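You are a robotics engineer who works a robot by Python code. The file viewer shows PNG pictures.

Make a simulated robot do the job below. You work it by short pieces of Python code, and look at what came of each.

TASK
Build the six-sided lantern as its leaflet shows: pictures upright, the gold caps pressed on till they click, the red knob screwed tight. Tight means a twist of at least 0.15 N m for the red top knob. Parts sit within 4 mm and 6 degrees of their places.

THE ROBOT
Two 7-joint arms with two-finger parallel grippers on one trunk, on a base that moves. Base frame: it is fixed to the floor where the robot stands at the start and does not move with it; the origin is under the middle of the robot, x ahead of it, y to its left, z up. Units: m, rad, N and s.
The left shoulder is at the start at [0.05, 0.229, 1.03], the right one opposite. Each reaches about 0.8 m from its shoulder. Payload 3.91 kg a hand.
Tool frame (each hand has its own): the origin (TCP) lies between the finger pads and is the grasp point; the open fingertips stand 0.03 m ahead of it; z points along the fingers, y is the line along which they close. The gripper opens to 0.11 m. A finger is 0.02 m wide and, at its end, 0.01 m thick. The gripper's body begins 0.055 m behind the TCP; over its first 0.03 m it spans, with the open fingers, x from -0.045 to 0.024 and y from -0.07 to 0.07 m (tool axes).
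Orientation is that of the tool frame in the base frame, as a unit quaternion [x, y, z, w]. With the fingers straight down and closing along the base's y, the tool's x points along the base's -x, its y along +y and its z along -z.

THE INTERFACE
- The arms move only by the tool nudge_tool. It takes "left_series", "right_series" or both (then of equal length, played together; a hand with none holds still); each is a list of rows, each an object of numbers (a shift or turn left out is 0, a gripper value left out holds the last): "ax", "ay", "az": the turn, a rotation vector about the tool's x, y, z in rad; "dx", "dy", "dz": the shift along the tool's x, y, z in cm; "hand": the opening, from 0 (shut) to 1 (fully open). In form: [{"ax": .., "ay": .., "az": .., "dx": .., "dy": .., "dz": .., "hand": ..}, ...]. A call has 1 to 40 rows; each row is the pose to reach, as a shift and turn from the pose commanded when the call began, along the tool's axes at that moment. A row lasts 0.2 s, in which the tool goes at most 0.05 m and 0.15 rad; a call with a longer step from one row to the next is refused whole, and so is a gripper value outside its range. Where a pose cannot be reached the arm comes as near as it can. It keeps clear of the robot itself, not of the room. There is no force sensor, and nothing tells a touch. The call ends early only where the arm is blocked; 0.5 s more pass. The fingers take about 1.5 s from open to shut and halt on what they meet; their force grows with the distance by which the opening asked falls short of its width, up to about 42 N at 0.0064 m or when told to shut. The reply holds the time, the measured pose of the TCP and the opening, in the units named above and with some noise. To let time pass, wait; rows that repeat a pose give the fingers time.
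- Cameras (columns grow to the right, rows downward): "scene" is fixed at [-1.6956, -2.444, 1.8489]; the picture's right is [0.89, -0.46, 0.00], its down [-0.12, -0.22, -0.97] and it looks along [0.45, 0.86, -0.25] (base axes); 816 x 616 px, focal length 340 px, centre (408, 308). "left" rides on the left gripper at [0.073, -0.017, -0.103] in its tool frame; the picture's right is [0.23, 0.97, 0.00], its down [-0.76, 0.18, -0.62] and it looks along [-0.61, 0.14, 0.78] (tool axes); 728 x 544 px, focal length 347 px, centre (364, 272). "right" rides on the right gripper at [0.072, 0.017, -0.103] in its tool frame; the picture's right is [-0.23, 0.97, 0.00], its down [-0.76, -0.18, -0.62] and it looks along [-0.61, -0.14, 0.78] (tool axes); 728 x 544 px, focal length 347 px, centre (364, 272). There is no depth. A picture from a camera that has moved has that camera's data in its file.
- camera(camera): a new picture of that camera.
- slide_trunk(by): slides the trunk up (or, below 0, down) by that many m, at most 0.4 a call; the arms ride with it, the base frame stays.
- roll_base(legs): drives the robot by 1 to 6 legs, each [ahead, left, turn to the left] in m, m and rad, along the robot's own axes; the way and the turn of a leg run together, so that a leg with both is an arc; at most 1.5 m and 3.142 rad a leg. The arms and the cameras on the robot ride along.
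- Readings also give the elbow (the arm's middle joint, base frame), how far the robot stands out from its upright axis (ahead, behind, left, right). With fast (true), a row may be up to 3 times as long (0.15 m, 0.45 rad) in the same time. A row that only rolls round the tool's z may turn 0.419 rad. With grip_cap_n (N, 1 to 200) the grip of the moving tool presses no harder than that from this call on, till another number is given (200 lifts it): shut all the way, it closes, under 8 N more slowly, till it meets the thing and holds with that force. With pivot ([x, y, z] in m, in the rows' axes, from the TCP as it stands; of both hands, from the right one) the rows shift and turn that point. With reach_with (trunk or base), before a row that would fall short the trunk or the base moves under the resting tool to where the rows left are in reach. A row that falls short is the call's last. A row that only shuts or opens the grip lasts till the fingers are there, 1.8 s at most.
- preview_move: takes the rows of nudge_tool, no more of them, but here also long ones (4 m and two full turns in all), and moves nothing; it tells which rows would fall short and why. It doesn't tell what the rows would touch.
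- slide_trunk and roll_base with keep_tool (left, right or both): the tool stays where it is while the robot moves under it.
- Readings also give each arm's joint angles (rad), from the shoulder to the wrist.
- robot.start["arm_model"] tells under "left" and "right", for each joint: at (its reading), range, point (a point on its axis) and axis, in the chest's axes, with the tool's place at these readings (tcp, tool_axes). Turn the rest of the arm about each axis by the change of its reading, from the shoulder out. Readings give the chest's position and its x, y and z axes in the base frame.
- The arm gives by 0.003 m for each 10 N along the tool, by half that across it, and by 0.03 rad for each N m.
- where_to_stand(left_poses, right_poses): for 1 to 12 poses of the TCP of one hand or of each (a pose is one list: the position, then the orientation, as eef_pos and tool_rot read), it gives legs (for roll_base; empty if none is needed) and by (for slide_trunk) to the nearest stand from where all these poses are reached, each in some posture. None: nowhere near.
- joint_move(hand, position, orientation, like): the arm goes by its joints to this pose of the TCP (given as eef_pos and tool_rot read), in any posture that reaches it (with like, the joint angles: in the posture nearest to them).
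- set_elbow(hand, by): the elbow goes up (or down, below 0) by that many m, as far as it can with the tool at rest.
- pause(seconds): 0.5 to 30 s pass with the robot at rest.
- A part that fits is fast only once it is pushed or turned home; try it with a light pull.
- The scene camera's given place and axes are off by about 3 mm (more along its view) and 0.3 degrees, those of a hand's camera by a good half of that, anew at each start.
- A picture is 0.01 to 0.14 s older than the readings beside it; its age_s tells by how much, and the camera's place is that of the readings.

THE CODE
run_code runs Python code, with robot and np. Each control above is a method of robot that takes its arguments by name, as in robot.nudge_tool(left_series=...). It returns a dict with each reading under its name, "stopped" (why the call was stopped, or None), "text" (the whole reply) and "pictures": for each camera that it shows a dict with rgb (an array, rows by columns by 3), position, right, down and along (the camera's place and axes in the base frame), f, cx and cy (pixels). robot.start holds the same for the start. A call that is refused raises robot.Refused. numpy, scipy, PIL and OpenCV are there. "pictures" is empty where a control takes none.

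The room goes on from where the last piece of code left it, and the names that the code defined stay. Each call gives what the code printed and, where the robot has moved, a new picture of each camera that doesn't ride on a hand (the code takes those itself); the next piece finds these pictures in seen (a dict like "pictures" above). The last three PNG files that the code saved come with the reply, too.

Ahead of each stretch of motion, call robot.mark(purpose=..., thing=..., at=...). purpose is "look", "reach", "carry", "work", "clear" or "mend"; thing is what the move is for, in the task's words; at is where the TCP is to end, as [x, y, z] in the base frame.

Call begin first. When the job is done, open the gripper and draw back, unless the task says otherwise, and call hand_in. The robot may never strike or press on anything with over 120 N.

Request:
begin()

```text
The code runs in /workdir/runs/start0.
t: 0.0
left_eef_pos: [0.48, -0.0039, 1.1613]
left_tool_rot: [0.0, 1.0, 0.0, 0.0]
left_opening: 0.1096
left_joint angles: [2.22, -0.058, -1.588, 0.712, -1.075, 2.011, -2.265]
left_elbow: [0.2976, 0.1885, 1.2173]
right_eef_pos: [0.2998, -0.2892, 1.2006]
right_tool_rot: [-0.001, 1.0, 0.001, 0.0]
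right_opening: 0.11
right_joint angles: [-0.038, 2.361, 0.747, 1.651, -0.63, 1.972, -2.517]
right_elbow: [0.076, -0.4352, 1.2596]
trunk travel left (down, up): [-0.25, 0.253]
robot x, y, heading: [0.0008, 0.0005, 0.0]
stands out: [0.528, 0.295, 0.295, 0.512]
chest position: [0.0006, 0.0002, 1.0297]
chest axes: [[1.0, 0.0, 0.0], [0.0, 1.0, 0.0], [0.0, 0.0, 1.0]]
at 0 s; pictures: scene
```

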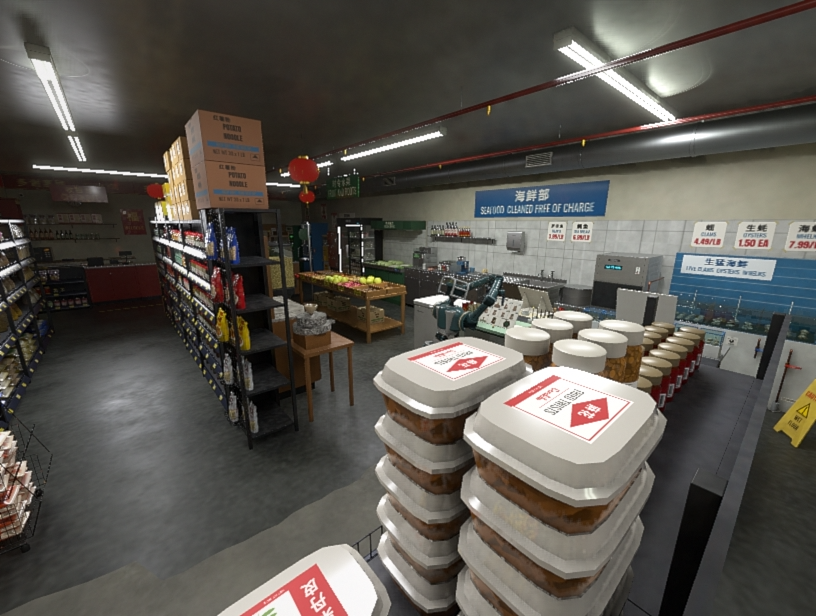

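```python
from PIL import Image
import json
def save(p,name,scale=1):
    im=Image.fromarray(p['rgb'].astype(np.uint8))
    if scale!=1: im=im.resize((int(im.width*scale),int(im.height*scale)),Image.LANCZOS)
    im.save(name)
L=robot.camera(camera='left'); R=robot.camera(camera='right')
print(L['text'])
pl=L['pictures']['left']; pr=R['pictures']['right']
print({k:v for k,v in pl.items() if k!='rgb'})
save(pl,'l.png',2); save(pr,'r.png',2)
s=robot.start['pictures']['scene']
Image.fromarray(s['rgb']).crop((400,240,640,400)).resize((1440,960),Image.LANCZOS).save('s.png')
print(robot.start.keys()); print(robot.start['arm_model'])
```

```text
taken
{'position': array([ 0.4095, -0.0199,  1.2654]), 'right': array([-2.273e-01,  9.738e-01,  5.000e-04]), 'down': array([0.7616, 0.1774, 0.6232]), 'along': array([ 0.6069,  0.142 , -0.782 ]), 'f': 346.6, 'cx': 364.0, 'cy': 272.0, 'age_s': 0.036}
dict_keys(['stopped', 'text', 't', 'left_eef_pos', 'left_tool_rot', 'left_opening', 'left_joint angles', 'left_elbow', 'right_eef_pos', 'right_tool_rot', 'right_opening', 'right_joint angles', 'right_elbow', 'trunk travel left (down, up)', 'robot x, y, heading', 'stands out', 'chest position', 'chest axes', 'pictures', 'arm_model'])
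{'left': {'at': [2.21988, -0.05812, -1.58755, 0.71157, -1.07512, 2.00992, -2.26509], 'range': [[-1.15192, 2.96706], [-0.40143, 2.56563], [-2.56563, 2.56563], [0.03491, 2.51327], [-2.86234, 2.86234], [-2.00713, 2.00713], [-3.00197, 3.00197]], 'point': [[0.05, 0.1646, 0.0], [0.05, 0.229, 0.0], [0.124, 0.2236, 0.0561], [0.2958, 0.191, 0.1861], [0.3623, 0.1386, 0.2356], [0.4804, -0.0033, 0.3224], [0.4804, -0.0033, 0.2674]], 'axis': [[0.0, -1.0, 0.0], [-0.6045, 0.0, 0.7966], [-0.7952, 0.058, -0.6035], [0.6052, 0.0167, -0.7959], [-0.5787, 0.6957, -0.4255], [0.7687, 0.6397, 0.0004], [-0.0005, 0.0, 1.0]], 'slides': [False, False, False, False, False, False, False], 'tcp': [0.4805, -0.0033, 0.1324], 'tool_axes': [[-1.0, 0.0002, -0.0005], [0.0002, 1.0, 0.0], [0.0005, 0.0, -1.0]]}, 'right': {'at': [-0.03875, 2.36108, 0.747, 1.65161, -0.62937, 1.97187, -2.51764], 'range': [[-1.15192, 2.96706], [-0.40143, 2.56563], [-2.56563, 2.56563], [0.03491, 2.51327], [-2.86234, 2.86234], [-2.00713, 2.00713], [-3.00197, 3.00197]], 'point': [[0.05, -0.1646, 0.0], [0.05, -0.229, 0.0], [0.0526, -0.2944, 0.066], [0.0735, -0.4375, 0.2291], [0.147, -0.3991, 0.2815], [0.2994, -0.2893, 0.3612], [0.2994, -0.2893, 0.3062]], 'axis': [[0.0, -1.0, 0.0], [-0.9993, 0.0, 0.0387], [0.0275, -0.7036, 0.7101], [-0.659, 0.5214, 0.5421], [0.747, 0.538, 0.3906], [-0.5846, 0.8114, 0.0003], [0.0001, 0.0004, -1.0]], 'slides': [False, False, False, False, False, False, False], 'tcp': [0.2994, -0.2892, 0.1712], 'tool_axes': [[-1.0, -0.0003, -0.0001], [-0.0003, 1.0, 0.0004], [0.0001, 0.0004, -1.0]]}}
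at 0 s; pictures: l.png, r.png, s.png
```

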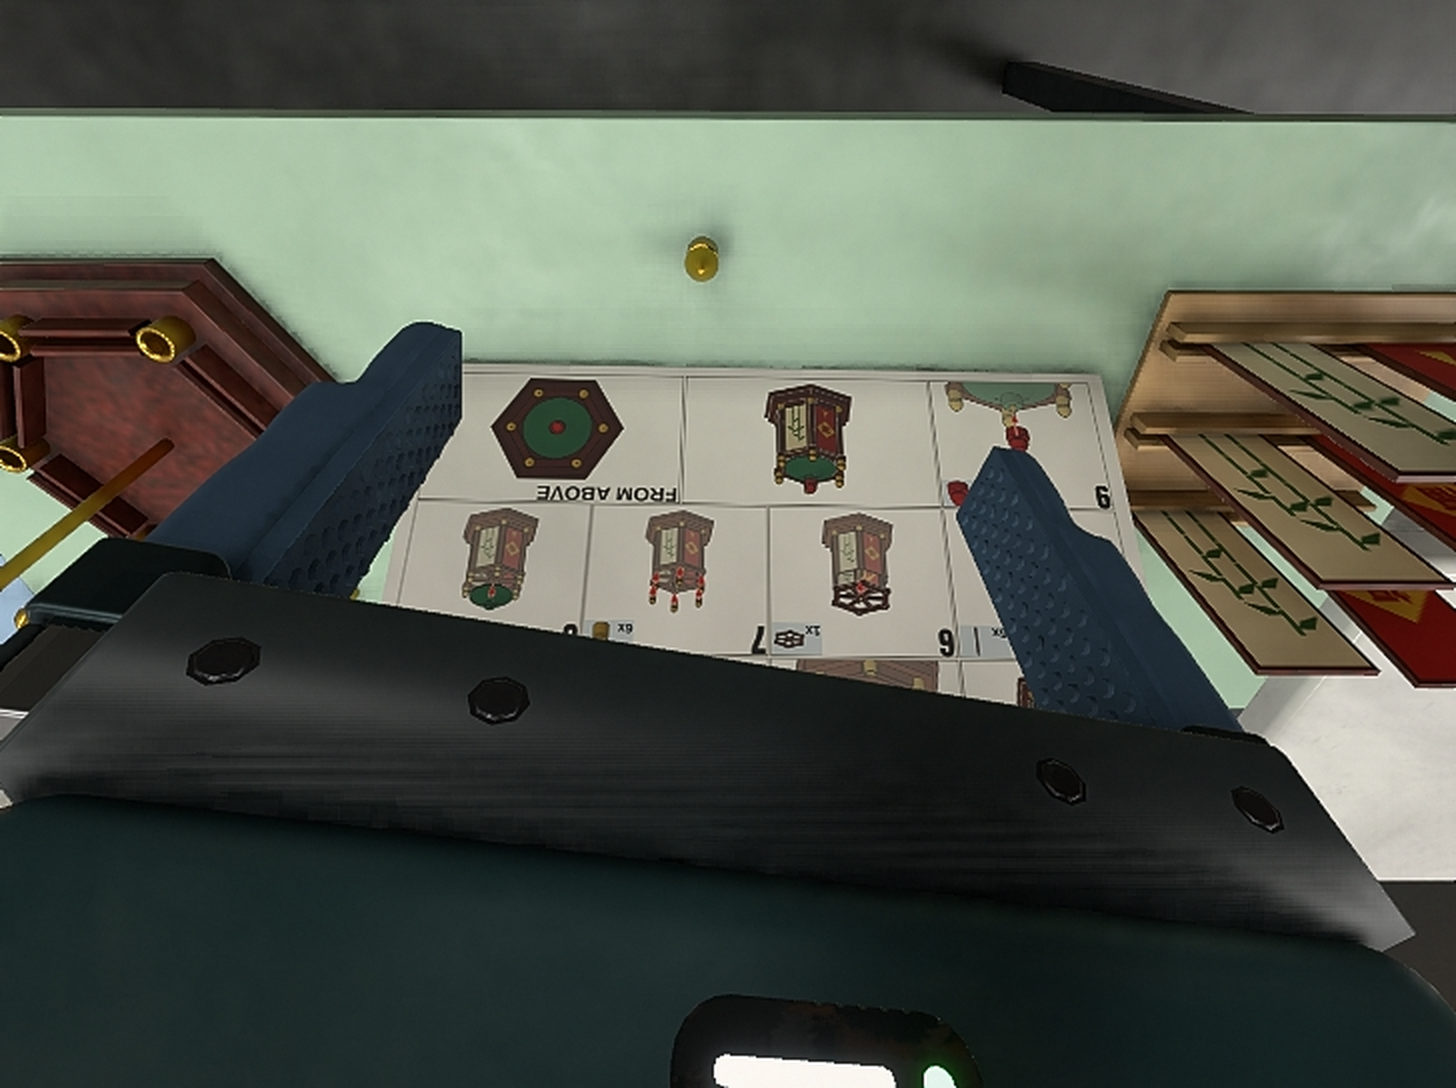

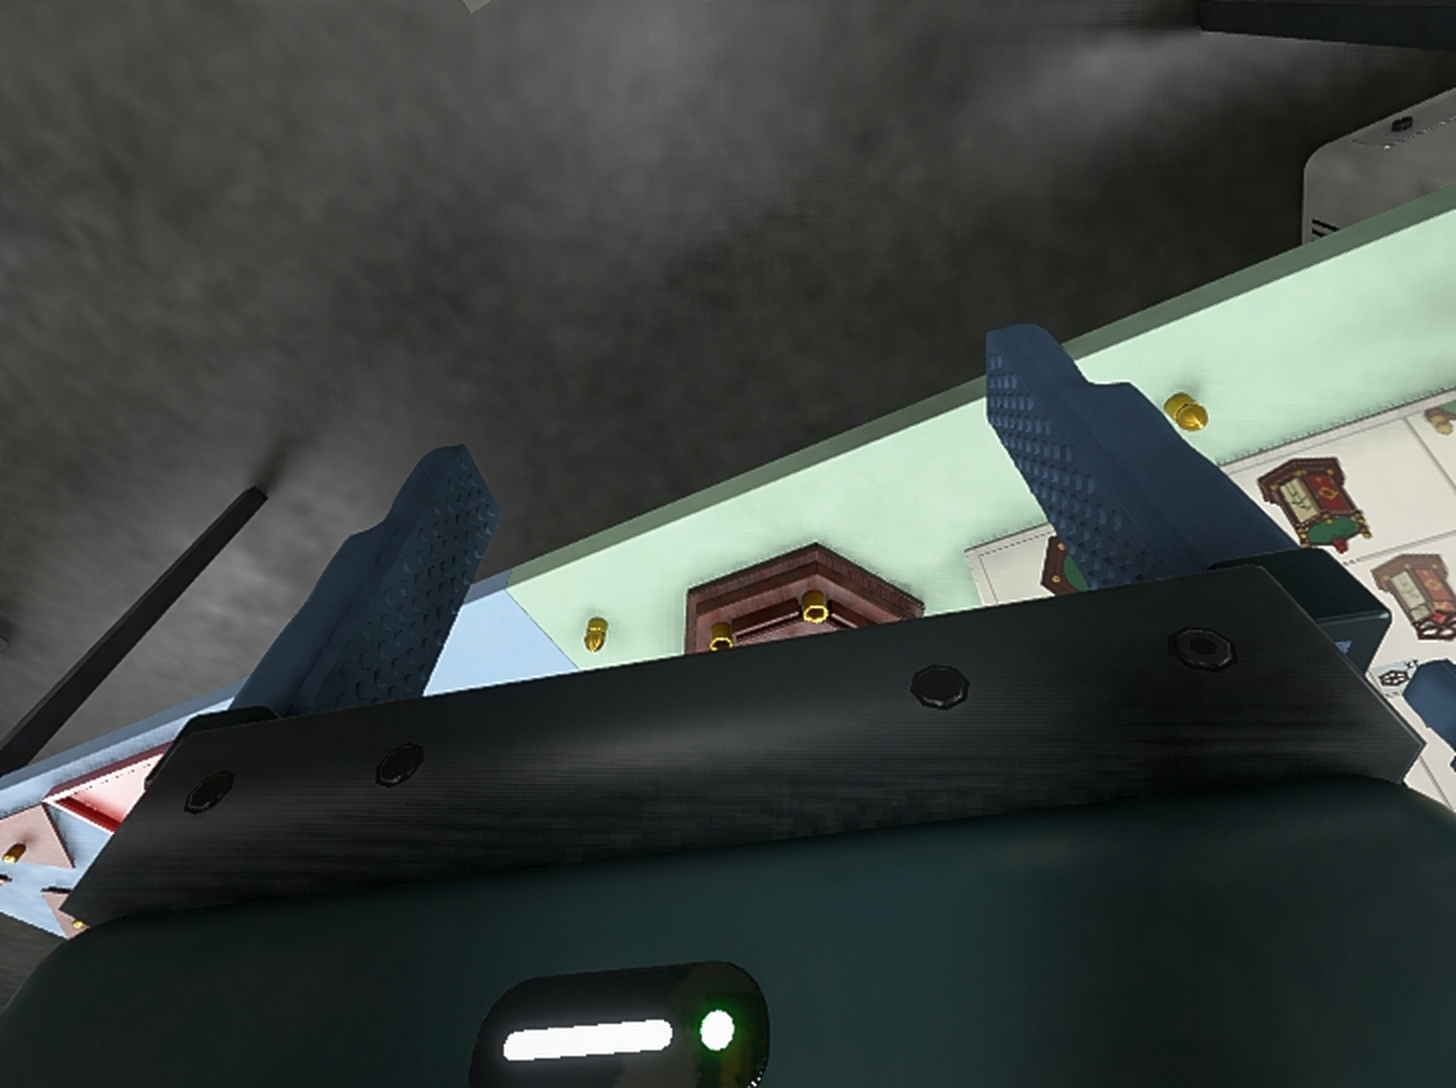

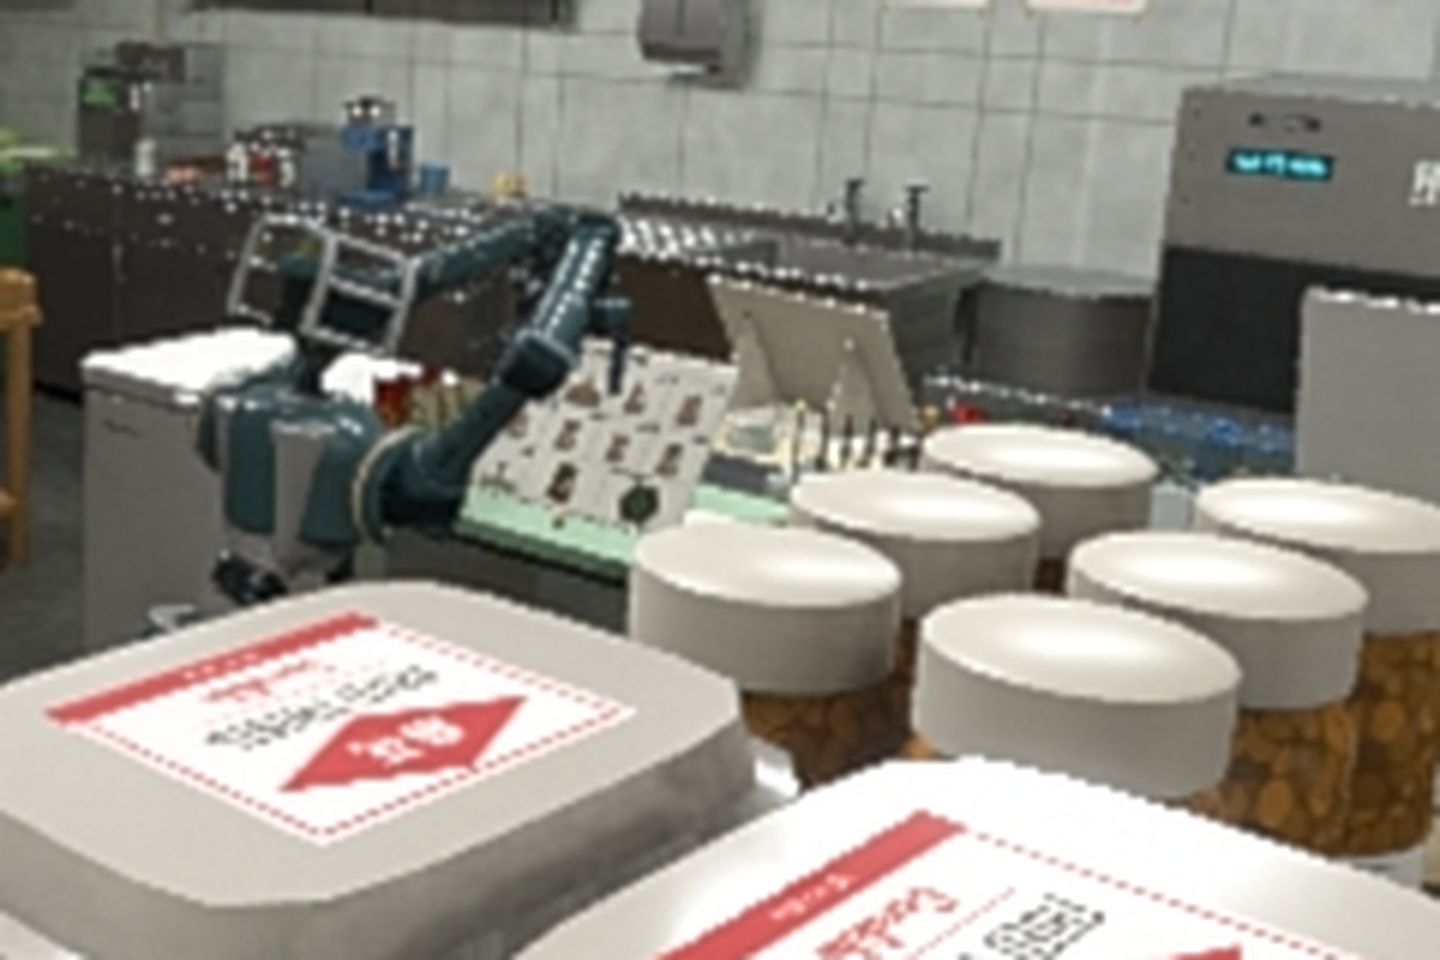

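```python
import time, cv2
from scipy.spatial.transform import Rotation as Rot, Slerp
np.set_printoptions(precision=4,suppress=True)
def ray(p,u,v):
    d=p['along']+p['right']*(u-p['cx'])/p['f']+p['down']*(v-p['cy'])/p['f']
    return np.array(p['position']),d/np.linalg.norm(d)
def proj(p,X):
    X=np.asarray(X,float)-p['position']
    z=X@p['along']
    return np.stack([p['cx']+p['f']*(X@p['right'])/z,p['cy']+p['f']*(X@p['down'])/z],-1)
def onz(p,u,v,z):
    o,d=ray(p,u,v); return o+d*(z-o[2])/d[2]
def tri(obs):
    A=np.zeros((3,3));b=np.zeros(3)
    for p,u,v in obs:
        o,d=ray(p,u,v);M=np.eye(3)-np.outer(d,d);A+=M;b+=M@o
    X=np.linalg.solve(A,b)
    return X,[np.round(proj(p,X)-[u,v],1) for p,u,v in obs]
print(tri([(pl,702/2,262/2),(pr,1191/2,417/2)]))
print(tri([(pl,158/2,343/2),(pr,815/2,608/2)]))
print(tri([(pl,216/2,259/2),(pr,817/2,544/2)]))
print(tri([(pl,810/2,487/2),(pr,1341/2,546/2)]))
print(tri([(pl,826/2,419/2),(pr,1327/2,492/2)]))
print(tri([(pl,789/2,638/2),(pr,1393/2,679/2)]))
```

```text
(array([ 0.5273, -0.008 ,  0.8702]), [array([-0.9,  1. ]), array([ 0.6, -0.9])])
(array([ 0.6285, -0.2919,  0.8951]), [array([ 0.7, -0.8]), array([-0.1,  0.7])])
(array([ 0.5948, -0.2801,  0.8516]), [array([-0.8,  1. ]), array([ 0.2, -0.8])])
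(array([0.6215, 0.0787, 0.9255]), [array([-0.6,  0.6]), array([ 0.4, -0.6])])
(array([0.5922, 0.0804, 0.8977]), [array([-2. ,  1.8]), array([ 1.5, -1.9])])
(array([0.6705, 0.0743, 1.0034]), [array([-0.8,  1.1]), array([ 0.4, -1. ])])
at 0 s; pictures: none, as the robot has not moved
```

```python
print(L.keys())
R0=np.array([[-1.,0,0],[0,1,0],[0,0,-1]])
def Rz(a): return Rot.from_euler('z',a,degrees=True).as_matrix()
def Ry(a): return Rot.from_euler('y',a,degrees=True).as_matrix()
def Rx(a): return Rot.from_euler('x',a,degrees=True).as_matrix()
def ori(yaw=0,pitch=0,roll=0):
    # yaw about base z, pitch: fingers tilt ahead, roll about the tool's z
    return Rz(yaw)@Ry(-pitch)@R0@Rz(roll)
def q2R(q): return Rot.from_quat(q).as_matrix()
def R2q(M): return Rot.from_matrix(M).as_quat()
ST={k:v for k,v in robot.start.items()}
def meas(h): return np.array(ST[h+'_eef_pos'],float),q2R(ST[h+'_tool_rot'])
CMD={h:meas(h) for h in ('left','right')}
GR={'left':1.0,'right':1.0}
def upd(r):
    for k,v in r.items():
        if k not in('pictures',): ST[k]=v
    return r
def sync(h=None):
    for k in ([h] if h else ['left','right']): CMD[k]=meas(k)
def path(h,wps,v=0.04,w=0.12,n=None,ease=True,cur=None,blend=0.0):
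    """wps: list of (pos,R,hand or None). returns list of (pos,R,hand)"""
    p0,Rm=cur if cur else CMD[h]
    P=[np.array(p0)];Rs=[Rm];G=[GR[h]]
    for wp in wps:
        P.append(np.array(wp[0],float) if wp[0] is not None else P[-1]);Rs.append(wp[1] if wp[1] is not None else Rs[-1])
        G.append(wp[2] if len(wp)>2 and wp[2] is not None else G[-1])
    T=[0.]
    for i in range(1,len(P)):
        a=Rot.from_matrix(Rs[i-1].T@Rs[i]).magnitude()
        vv=wps[i-1][3] if len(wps[i-1])>3 else v
        T.append(T[-1]+max(np.linalg.norm(P[i]-P[i-1])/vv,a/w,1e-3))
    T=np.array(T);tot=T[-1]
    if n is None: n=max(1,int(np.ceil(tot+(1.0 if ease and tot>1.5 else 0))))
    if ease and n>2:
        sp=np.ones(n);sp[0]=0.5;sp[-1]=0.5
    else: sp=np.ones(n)
    s=np.cumsum(sp)/sp.sum()*tot
    sl=Slerp(T,Rot.from_matrix(np.array(Rs)));P=np.array(P)
    out=[]
    for t in s:
        t=min(t,tot)
        i=min(max(np.searchsorted(T,t-1e-9),1),len(T)-1)
        out.append((np.array([np.interp(t,T,P[:,k]) for k in range(3)]),sl(t).as_matrix(),G[i]))
    return out
def rows(h,pth):
    p0,Rm=CMD[h];o=[]
    for p,M,g in pth:
        d=Rm.T@(p-p0)*100;a=Rot.from_matrix(Rm.T@M).as_rotvec()
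        r=dict(dx=float(d[0]),dy=float(d[1]),dz=float(d[2]),ax=float(a[0]),ay=float(a[1]),az=float(a[2]))
        if g is not None: r['hand']=float(g)
        o.append(r)
    return o
def rep(hs=('left','right')):
    for h in hs:
        p,M=meas(h);pc,Mc=CMD[h]
        print(h,'pos',p,'err mm',np.round((p-pc)*1000,1),'rot err deg',np.round(np.degrees(Rot.from_matrix(M@Mc.T).as_rotvec()),2),'open',ST[h+'_opening'],'q',np.round(ST[h+'_joint angles'],2))
def plan(left=None,right=None,**kw):
    W={h:w for h,w in(('left',left),('right',right)) if w}
    PT={h:path(h,w,**kw) for h,w in W.items()}
    n=max(len(p) for p in PT.values())
    kw2=dict(kw);kw2['n']=n
    return {h:(p if len(p)==n else path(h,W[h],**kw2)) for h,p in PT.items()}
def prev(left=None,right=None,**kw):
    PT=plan(left,right,**kw)
    if len(next(iter(PT.values())))>40:
        kw['n']=40;PT=plan(left,right,**kw)
    r=robot.preview_move(**{h+'_series':rows(h,p) for h,p in PT.items()})
    print(r['text']);return r
def play(PT,quiet=False,**opt):
    n=len(next(iter(PT.values())))
    for i in range(0,n,40):
        r=upd(robot.nudge_tool(**{h+'_series':rows(h,p[i:i+40]) for h,p in PT.items()},**opt))
        for h,p in PT.items():
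            e=p[i:i+40][-1];CMD[h]=(e[0],e[1])
            if e[2] is not None: GR[h]=e[2]
        if r['stopped']:
            print('STOPPED',r['stopped']);print(r['text']);rep(PT.keys())
            for h in PT: sync(h)
            raise RuntimeError('stopped')
    if not quiet: rep(PT.keys())
    return r
def go(left=None,right=None,opt={},quiet=False,**kw):
    return play(plan(left,right,**kw),quiet=quiet,**opt)
PIC={}
def cam(h,name=None,scale=2,show=True):
    p=robot.camera(camera=h)['pictures'][h]
    p['tcp']=meas(h) if h!='scene' else None
    if name:
        PIC[name]=p
        if show:
            im=Image.fromarray(p['rgb']);im=im.resize((int(im.width*scale),int(im.height*scale)),Image.LANCZOS)
            im.save(name+'.png')
    return p
PIC['l0']=pl;PIC['r0']=pr
prev(left=[([0.44,0.02,1.22],ori(0,42))],right=[([0.40,-0.42,1.28],ori(0,35))])
```

```text
dict_keys(['stopped', 'text', 'taken', 'pictures'])
every row is in reach
at 0 s; pictures: scene
```

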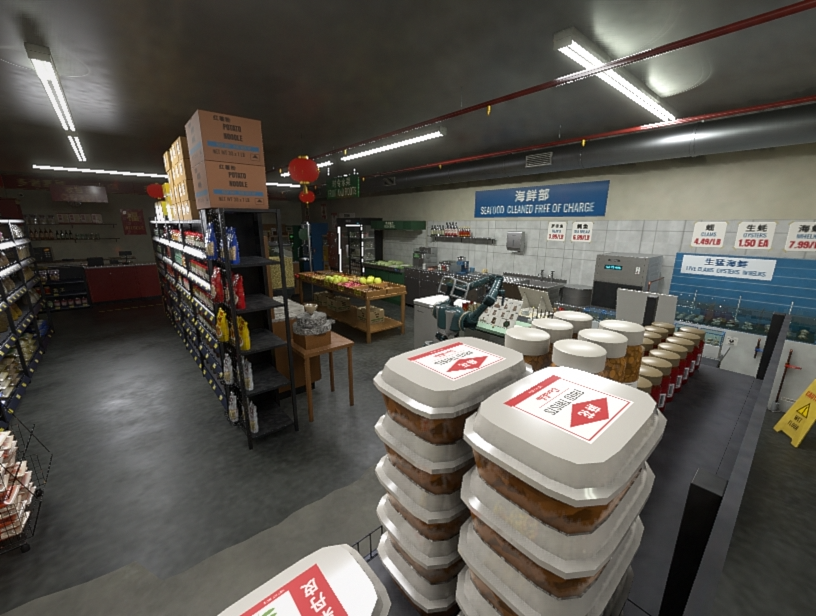

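```python
robot.mark(purpose='look',thing='leaflet and lantern parts',at=[0.46,0.03,1.22])
go(left=[([0.46,0.03,1.22],ori(0,40))],right=[([0.42,-0.36,1.27],ori(0,22))])
def show(name,box=None,scale=2,rot=True,out=None):
    p=PIC[name];im=Image.fromarray(p['rgb'])
    if box: im=im.crop(box)
    im=im.resize((int(im.width*scale),int(im.height*scale)),Image.LANCZOS)
    if rot: im=im.rotate(180)
    im.save((out or name)+'.png')
cam('left','l1',show=False);cam('right','r1',show=False)
show('l1');show('r1')
```

```text
left pos [0.46   0.0301 1.2216] err mm [0.  0.1 1.6] rot err deg [ 0.11 -0.13  0.04] open 0.1096 q [ 2.5   0.28 -1.67  1.44 -1.35  1.57 -2.  ]
right pos [ 0.4197 -0.3604  1.2705] err mm [-0.3 -0.4  0.5] rot err deg [-0.18  0.1  -0.27] open 0.11 q [-0.2   2.44  0.78  1.18 -0.92  1.8  -2.88]
at 2 s; pictures: scene, l1.png, r1.png
```

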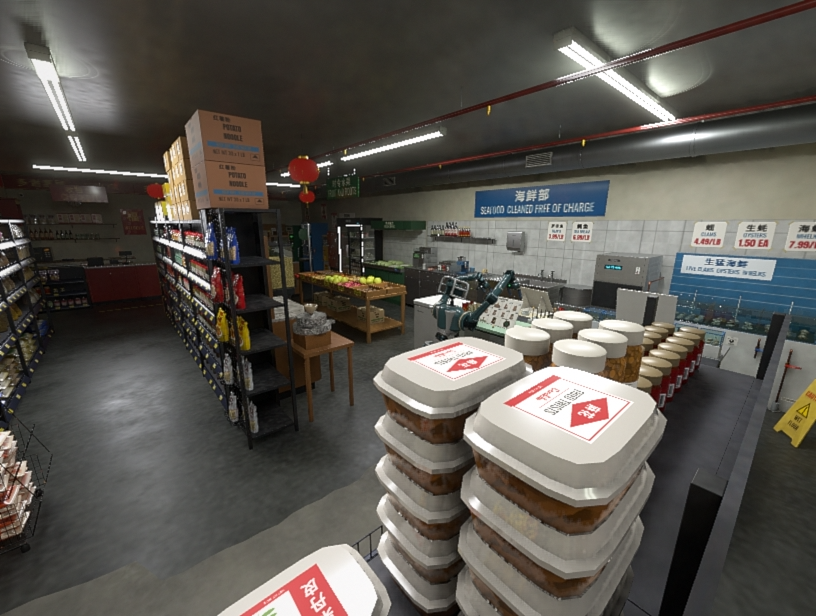

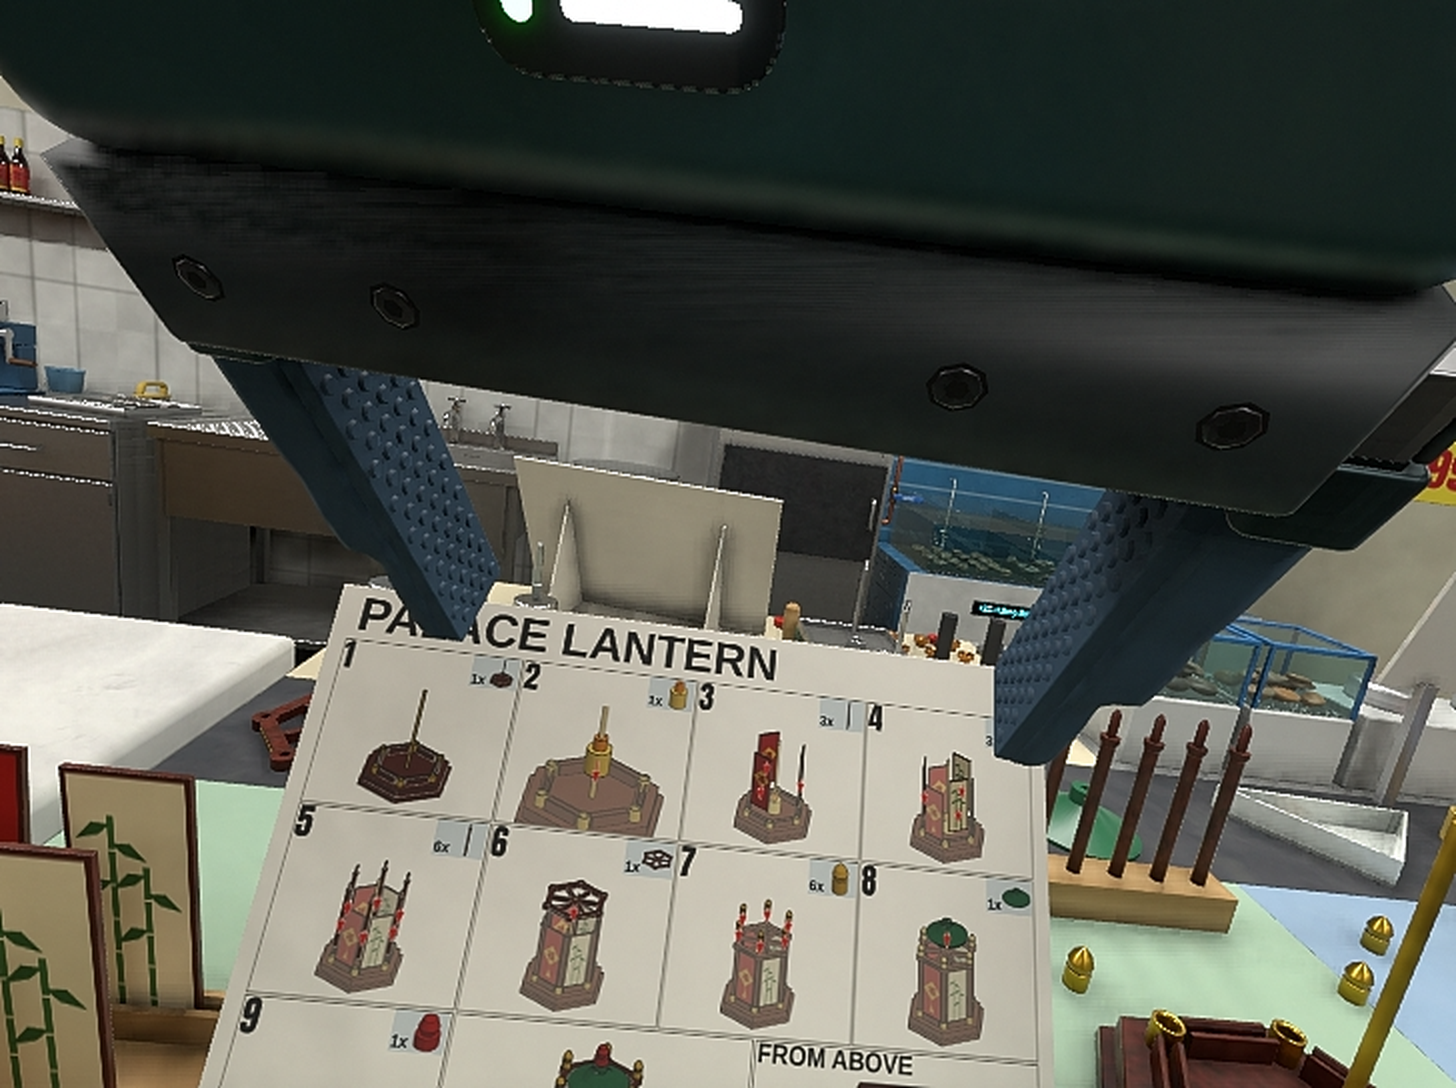

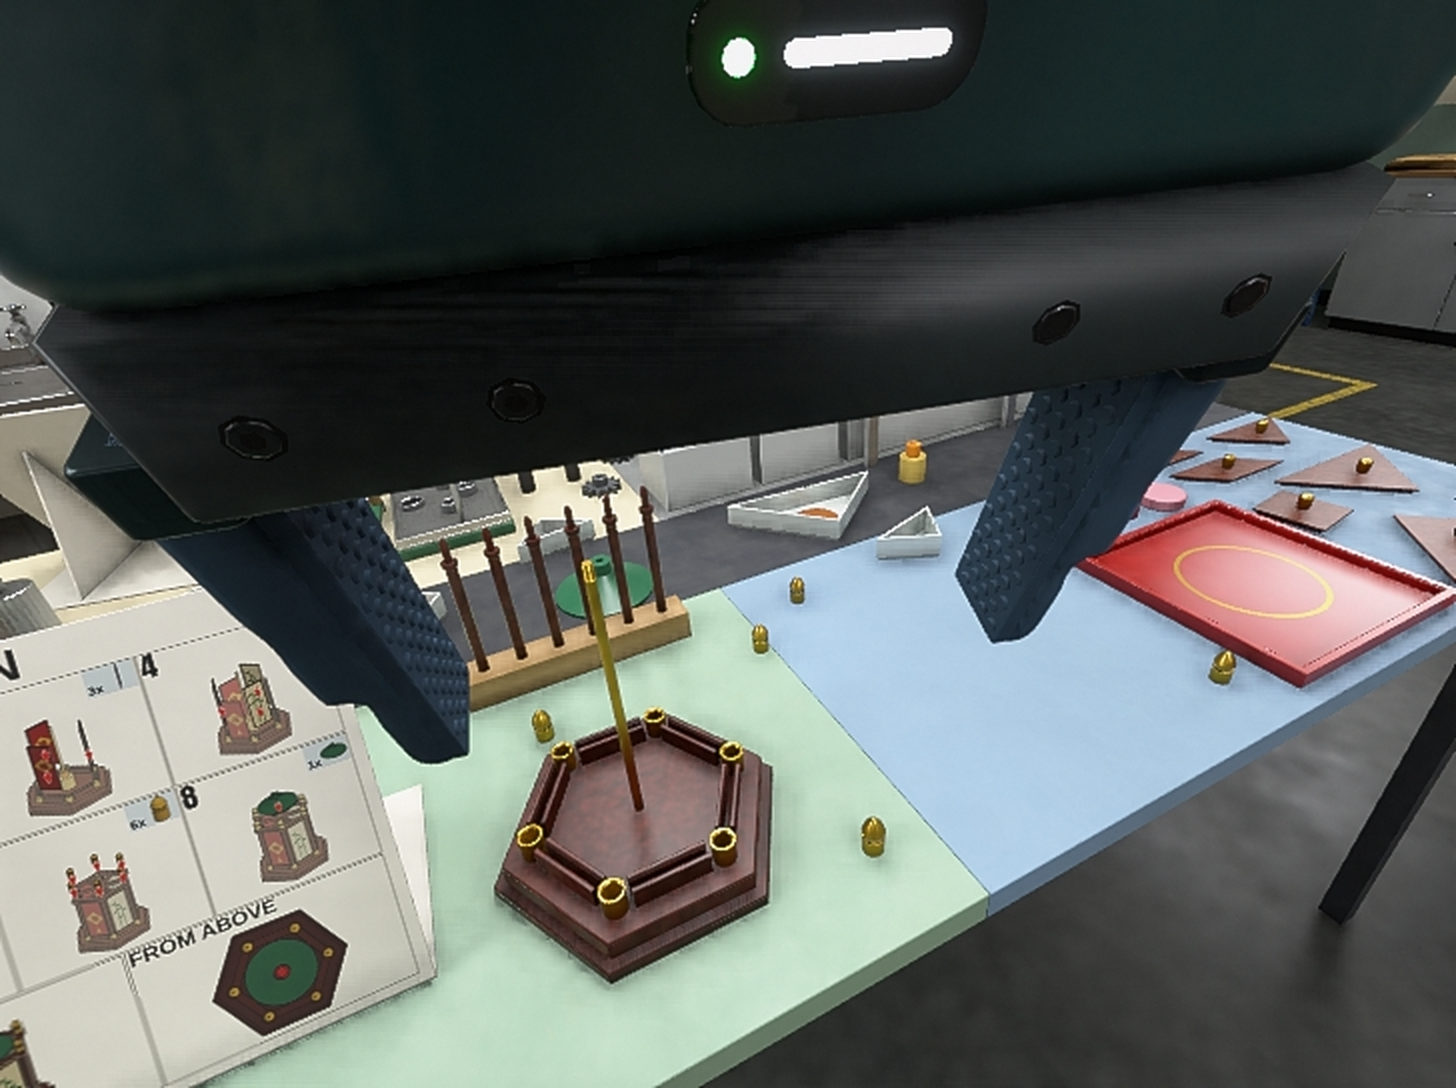

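```python
def rb(b): # box in the rotated 2x view -> raw box
    return (int(728-b[2]/2),int(544-b[3]/2),int(728-b[0]/2),int(544-b[1]/2))
show('l1',rb((280,620,700,1020)),7,out='a')
show('l1',rb((660,660,1070,1060)),7,out='b')
show('l0',(190,170,580,350),4,out='c')
```

```text
at 2 s; pictures: a.png, b.png, c.png
```

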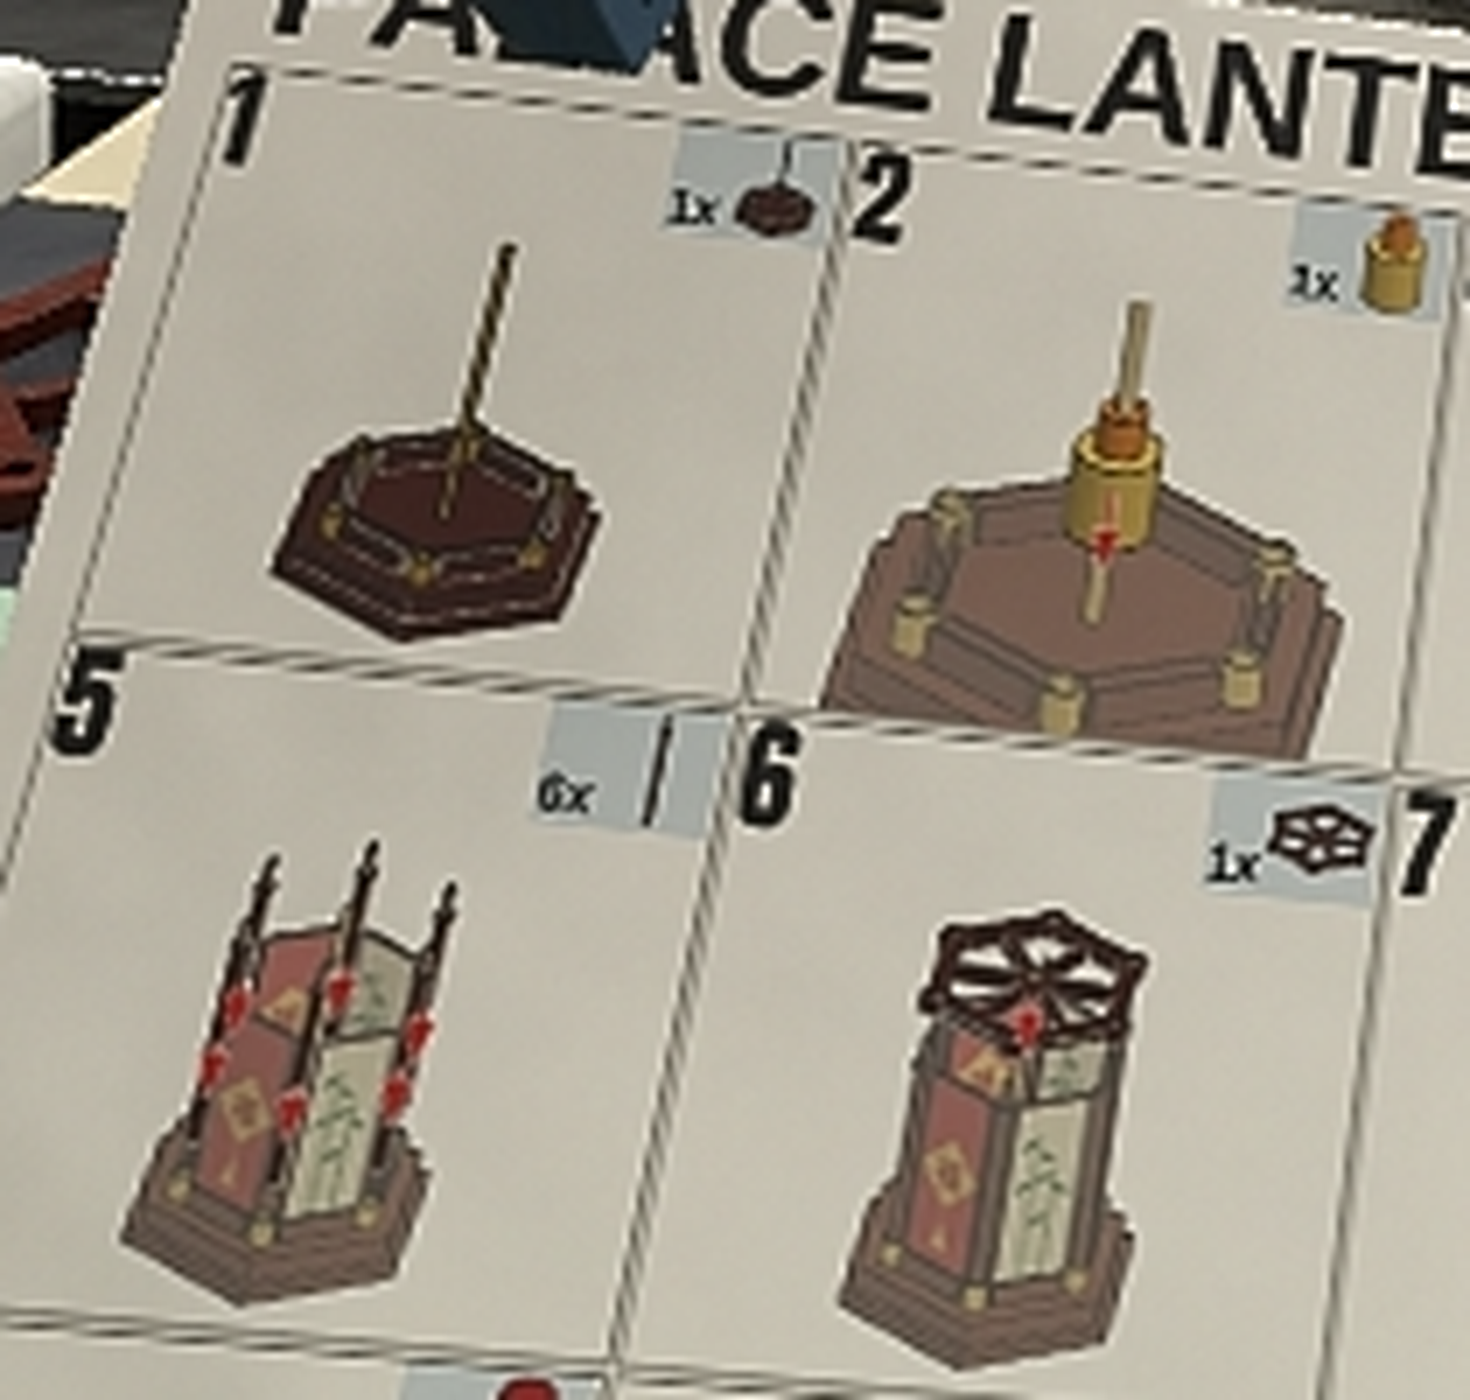

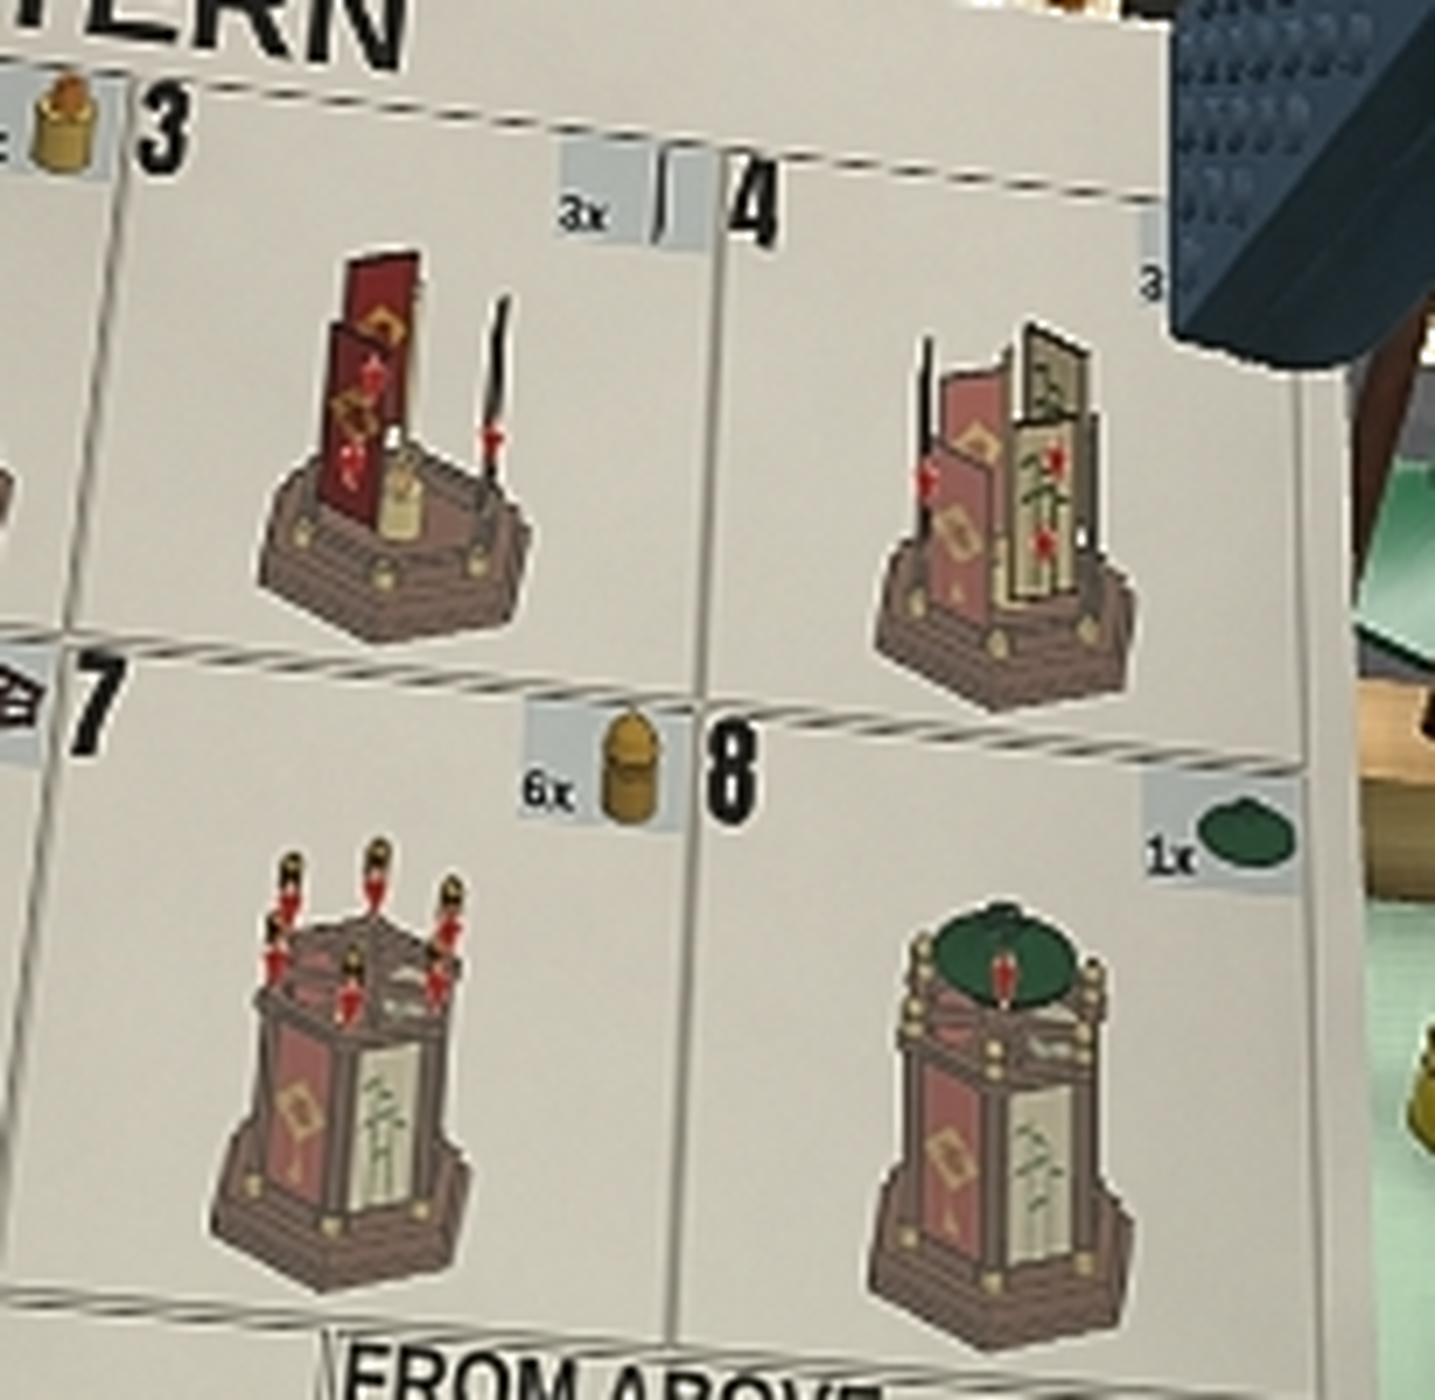

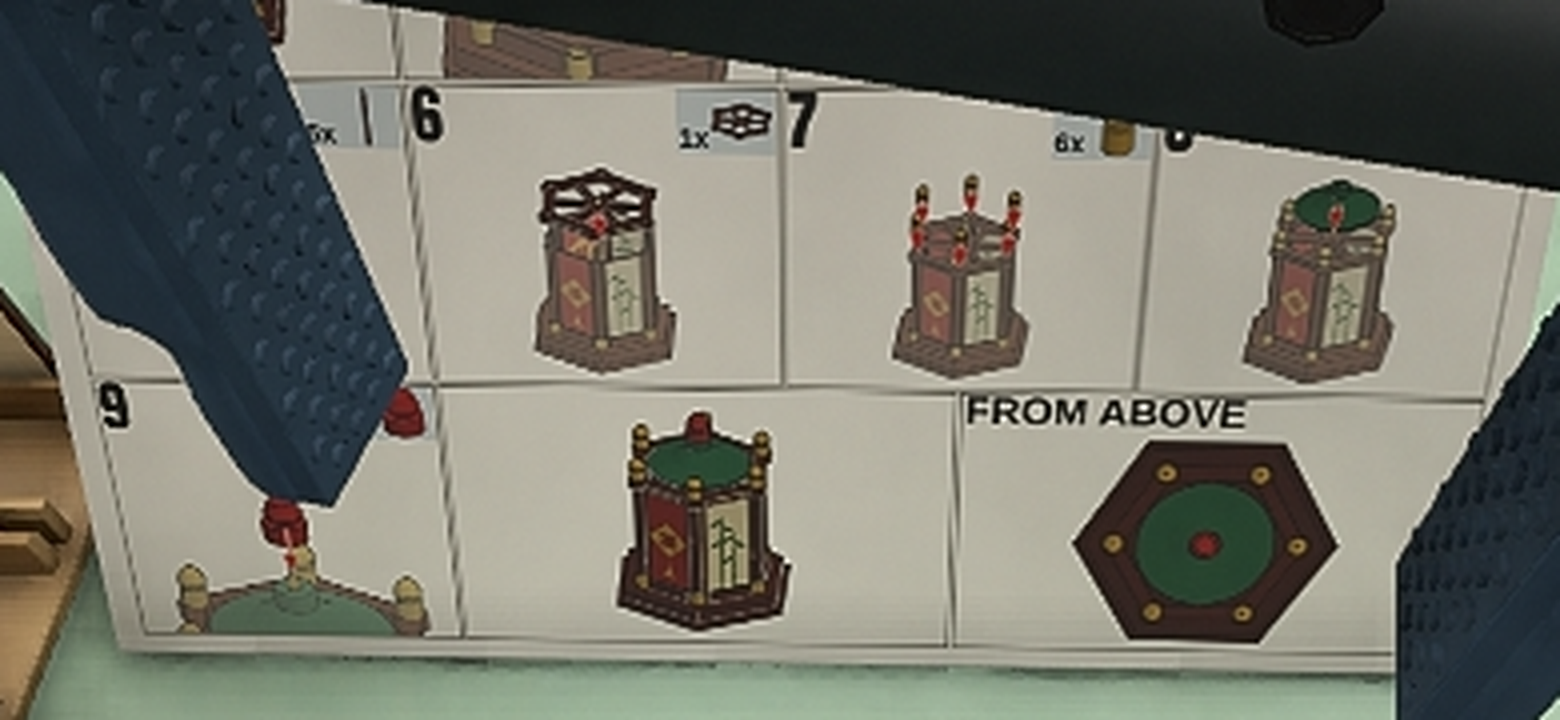

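```python
def rr(x,y): return (728-x/2,544-y/2)   # rotated 2x view -> raw pixel (edge-based coordinates)
l1=PIC['l1'];r1=PIC['r1']
print('cap A tip',tri([(l1,*rr(1082,946)),(r1,*rr(541,710))]))
print('cap B tip',tri([(l1,*rr(1361,961)),(r1,*rr(760,624))]))
print('cap C tip',tri([(l1,*rr(1383,915)),(r1,*rr(797,577))]))
print('rack corner',tri([(l1,*rr(1229,932)),(r1,*rr(691,635))]))
print('post tip',tri([(l1,*rr(1247,725)),(r1,*rr(643,486))]))
print('roof top',tri([(l1,*rr(1080,787)),(r1,*rr(600,561))]))
print('rod top',tri([(l1,*rr(1456,812)),(r1,*rr(587,566))]))
print('base corner',tri([(pr,817/2,543/2),(r1,*rr(612,982)),(pl,216/2,259/2)]))
print('table corner',tri([(pr,510/2,570/2),(r1,*rr(988,893))]))
Z=0.84
for n,(x,y) in dict(candle=(912,478),capE=(1222,678),capD=(873,850),tabcorner=(988,893),tabfar=(720,590),bluecorner=(1250,410),rodfoot=(639,807),roof=(603,590),tray=(1303,686),tri1=(838,540),tri2=(880,557)).items(): print(n,onz(r1,*rr(x,y),Z))
for n,(x,y) in dict(frame=(280,735),red=(778,628),greenfar=(200,782),easel2=(560,620),cream=(300,675)).items(): print(n,onz(l1,*rr(x,y),Z))
show('l1',rb((200,560,600,800)),7,out='a')
show('l1',rb((700,540,1100,780)),7,out='b')
show('r1',rb((340,400,1000,740)),4.5,out='c')
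```

```text
cap A tip (array([ 0.8539, -0.2366,  0.8782]), [array([0.1, 0.9]), array([-0.2, -0.6])])
cap B tip (array([ 0.9168, -0.4742,  0.8805]), [array([0.3, 0.9]), array([-0.2, -0.5])])
cap C tip (array([ 0.9912, -0.54  ,  0.8826]), [array([0.2, 0.6]), array([-0.1, -0.3])])
rack corner (array([ 0.9574, -0.4009,  0.8529]), [array([0.3, 1.2]), array([-0.3, -0.8])])
post tip (array([ 0.9765, -0.374 ,  1.0405]), [array([0.1, 0.6]), array([-0.2, -0.4])])
roof top (array([ 1.1062, -0.3101,  0.888 ]), [array([0. , 0.3]), array([-0.1, -0.2])])
rod top (array([ 0.7143, -0.318 ,  1.1064]), [array([0.8, 3.2]), array([-0.8, -2.1])])
base corner (array([ 0.5961, -0.2812,  0.8493]), [array([-0.5, -0.5]), array([ 0.6, -0.6]), array([-0.5,  1.3])])
table corner (array([ 0.6454, -0.6058,  0.7437]), [array([0.6, 0.2]), array([-0.8, -0.3])])
candle [ 1.2786 -0.8264  0.84  ]
capE [ 0.736  -0.9005  0.84  ]
capD [ 0.6497 -0.495   0.84  ]
tabcorner [ 0.5925 -0.5625  0.84  ]
tabfar [ 1.0602 -0.4552  0.84  ]
bluecorner [ 1.3131 -1.508   0.84  ]
rodfoot [ 0.7459 -0.3154  0.84  ]
roof [ 1.1131 -0.3059  0.84  ]
tray [ 0.7042 -0.9609  0.84  ]
tri1 [ 1.1289 -0.6424  0.84  ]
tri2 [ 1.0655 -0.679   0.84  ]
frame [0.9264 0.5374 0.84  ]
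red [1.6022 0.0758 0.84  ]
greenfar [0.8314 0.5347 0.84  ]
easel2 [1.4153 0.4359 0.84  ]
cream [1.0523 0.6228 0.84  ]
at 2 s; pictures: a.png, b.png, c.png
```

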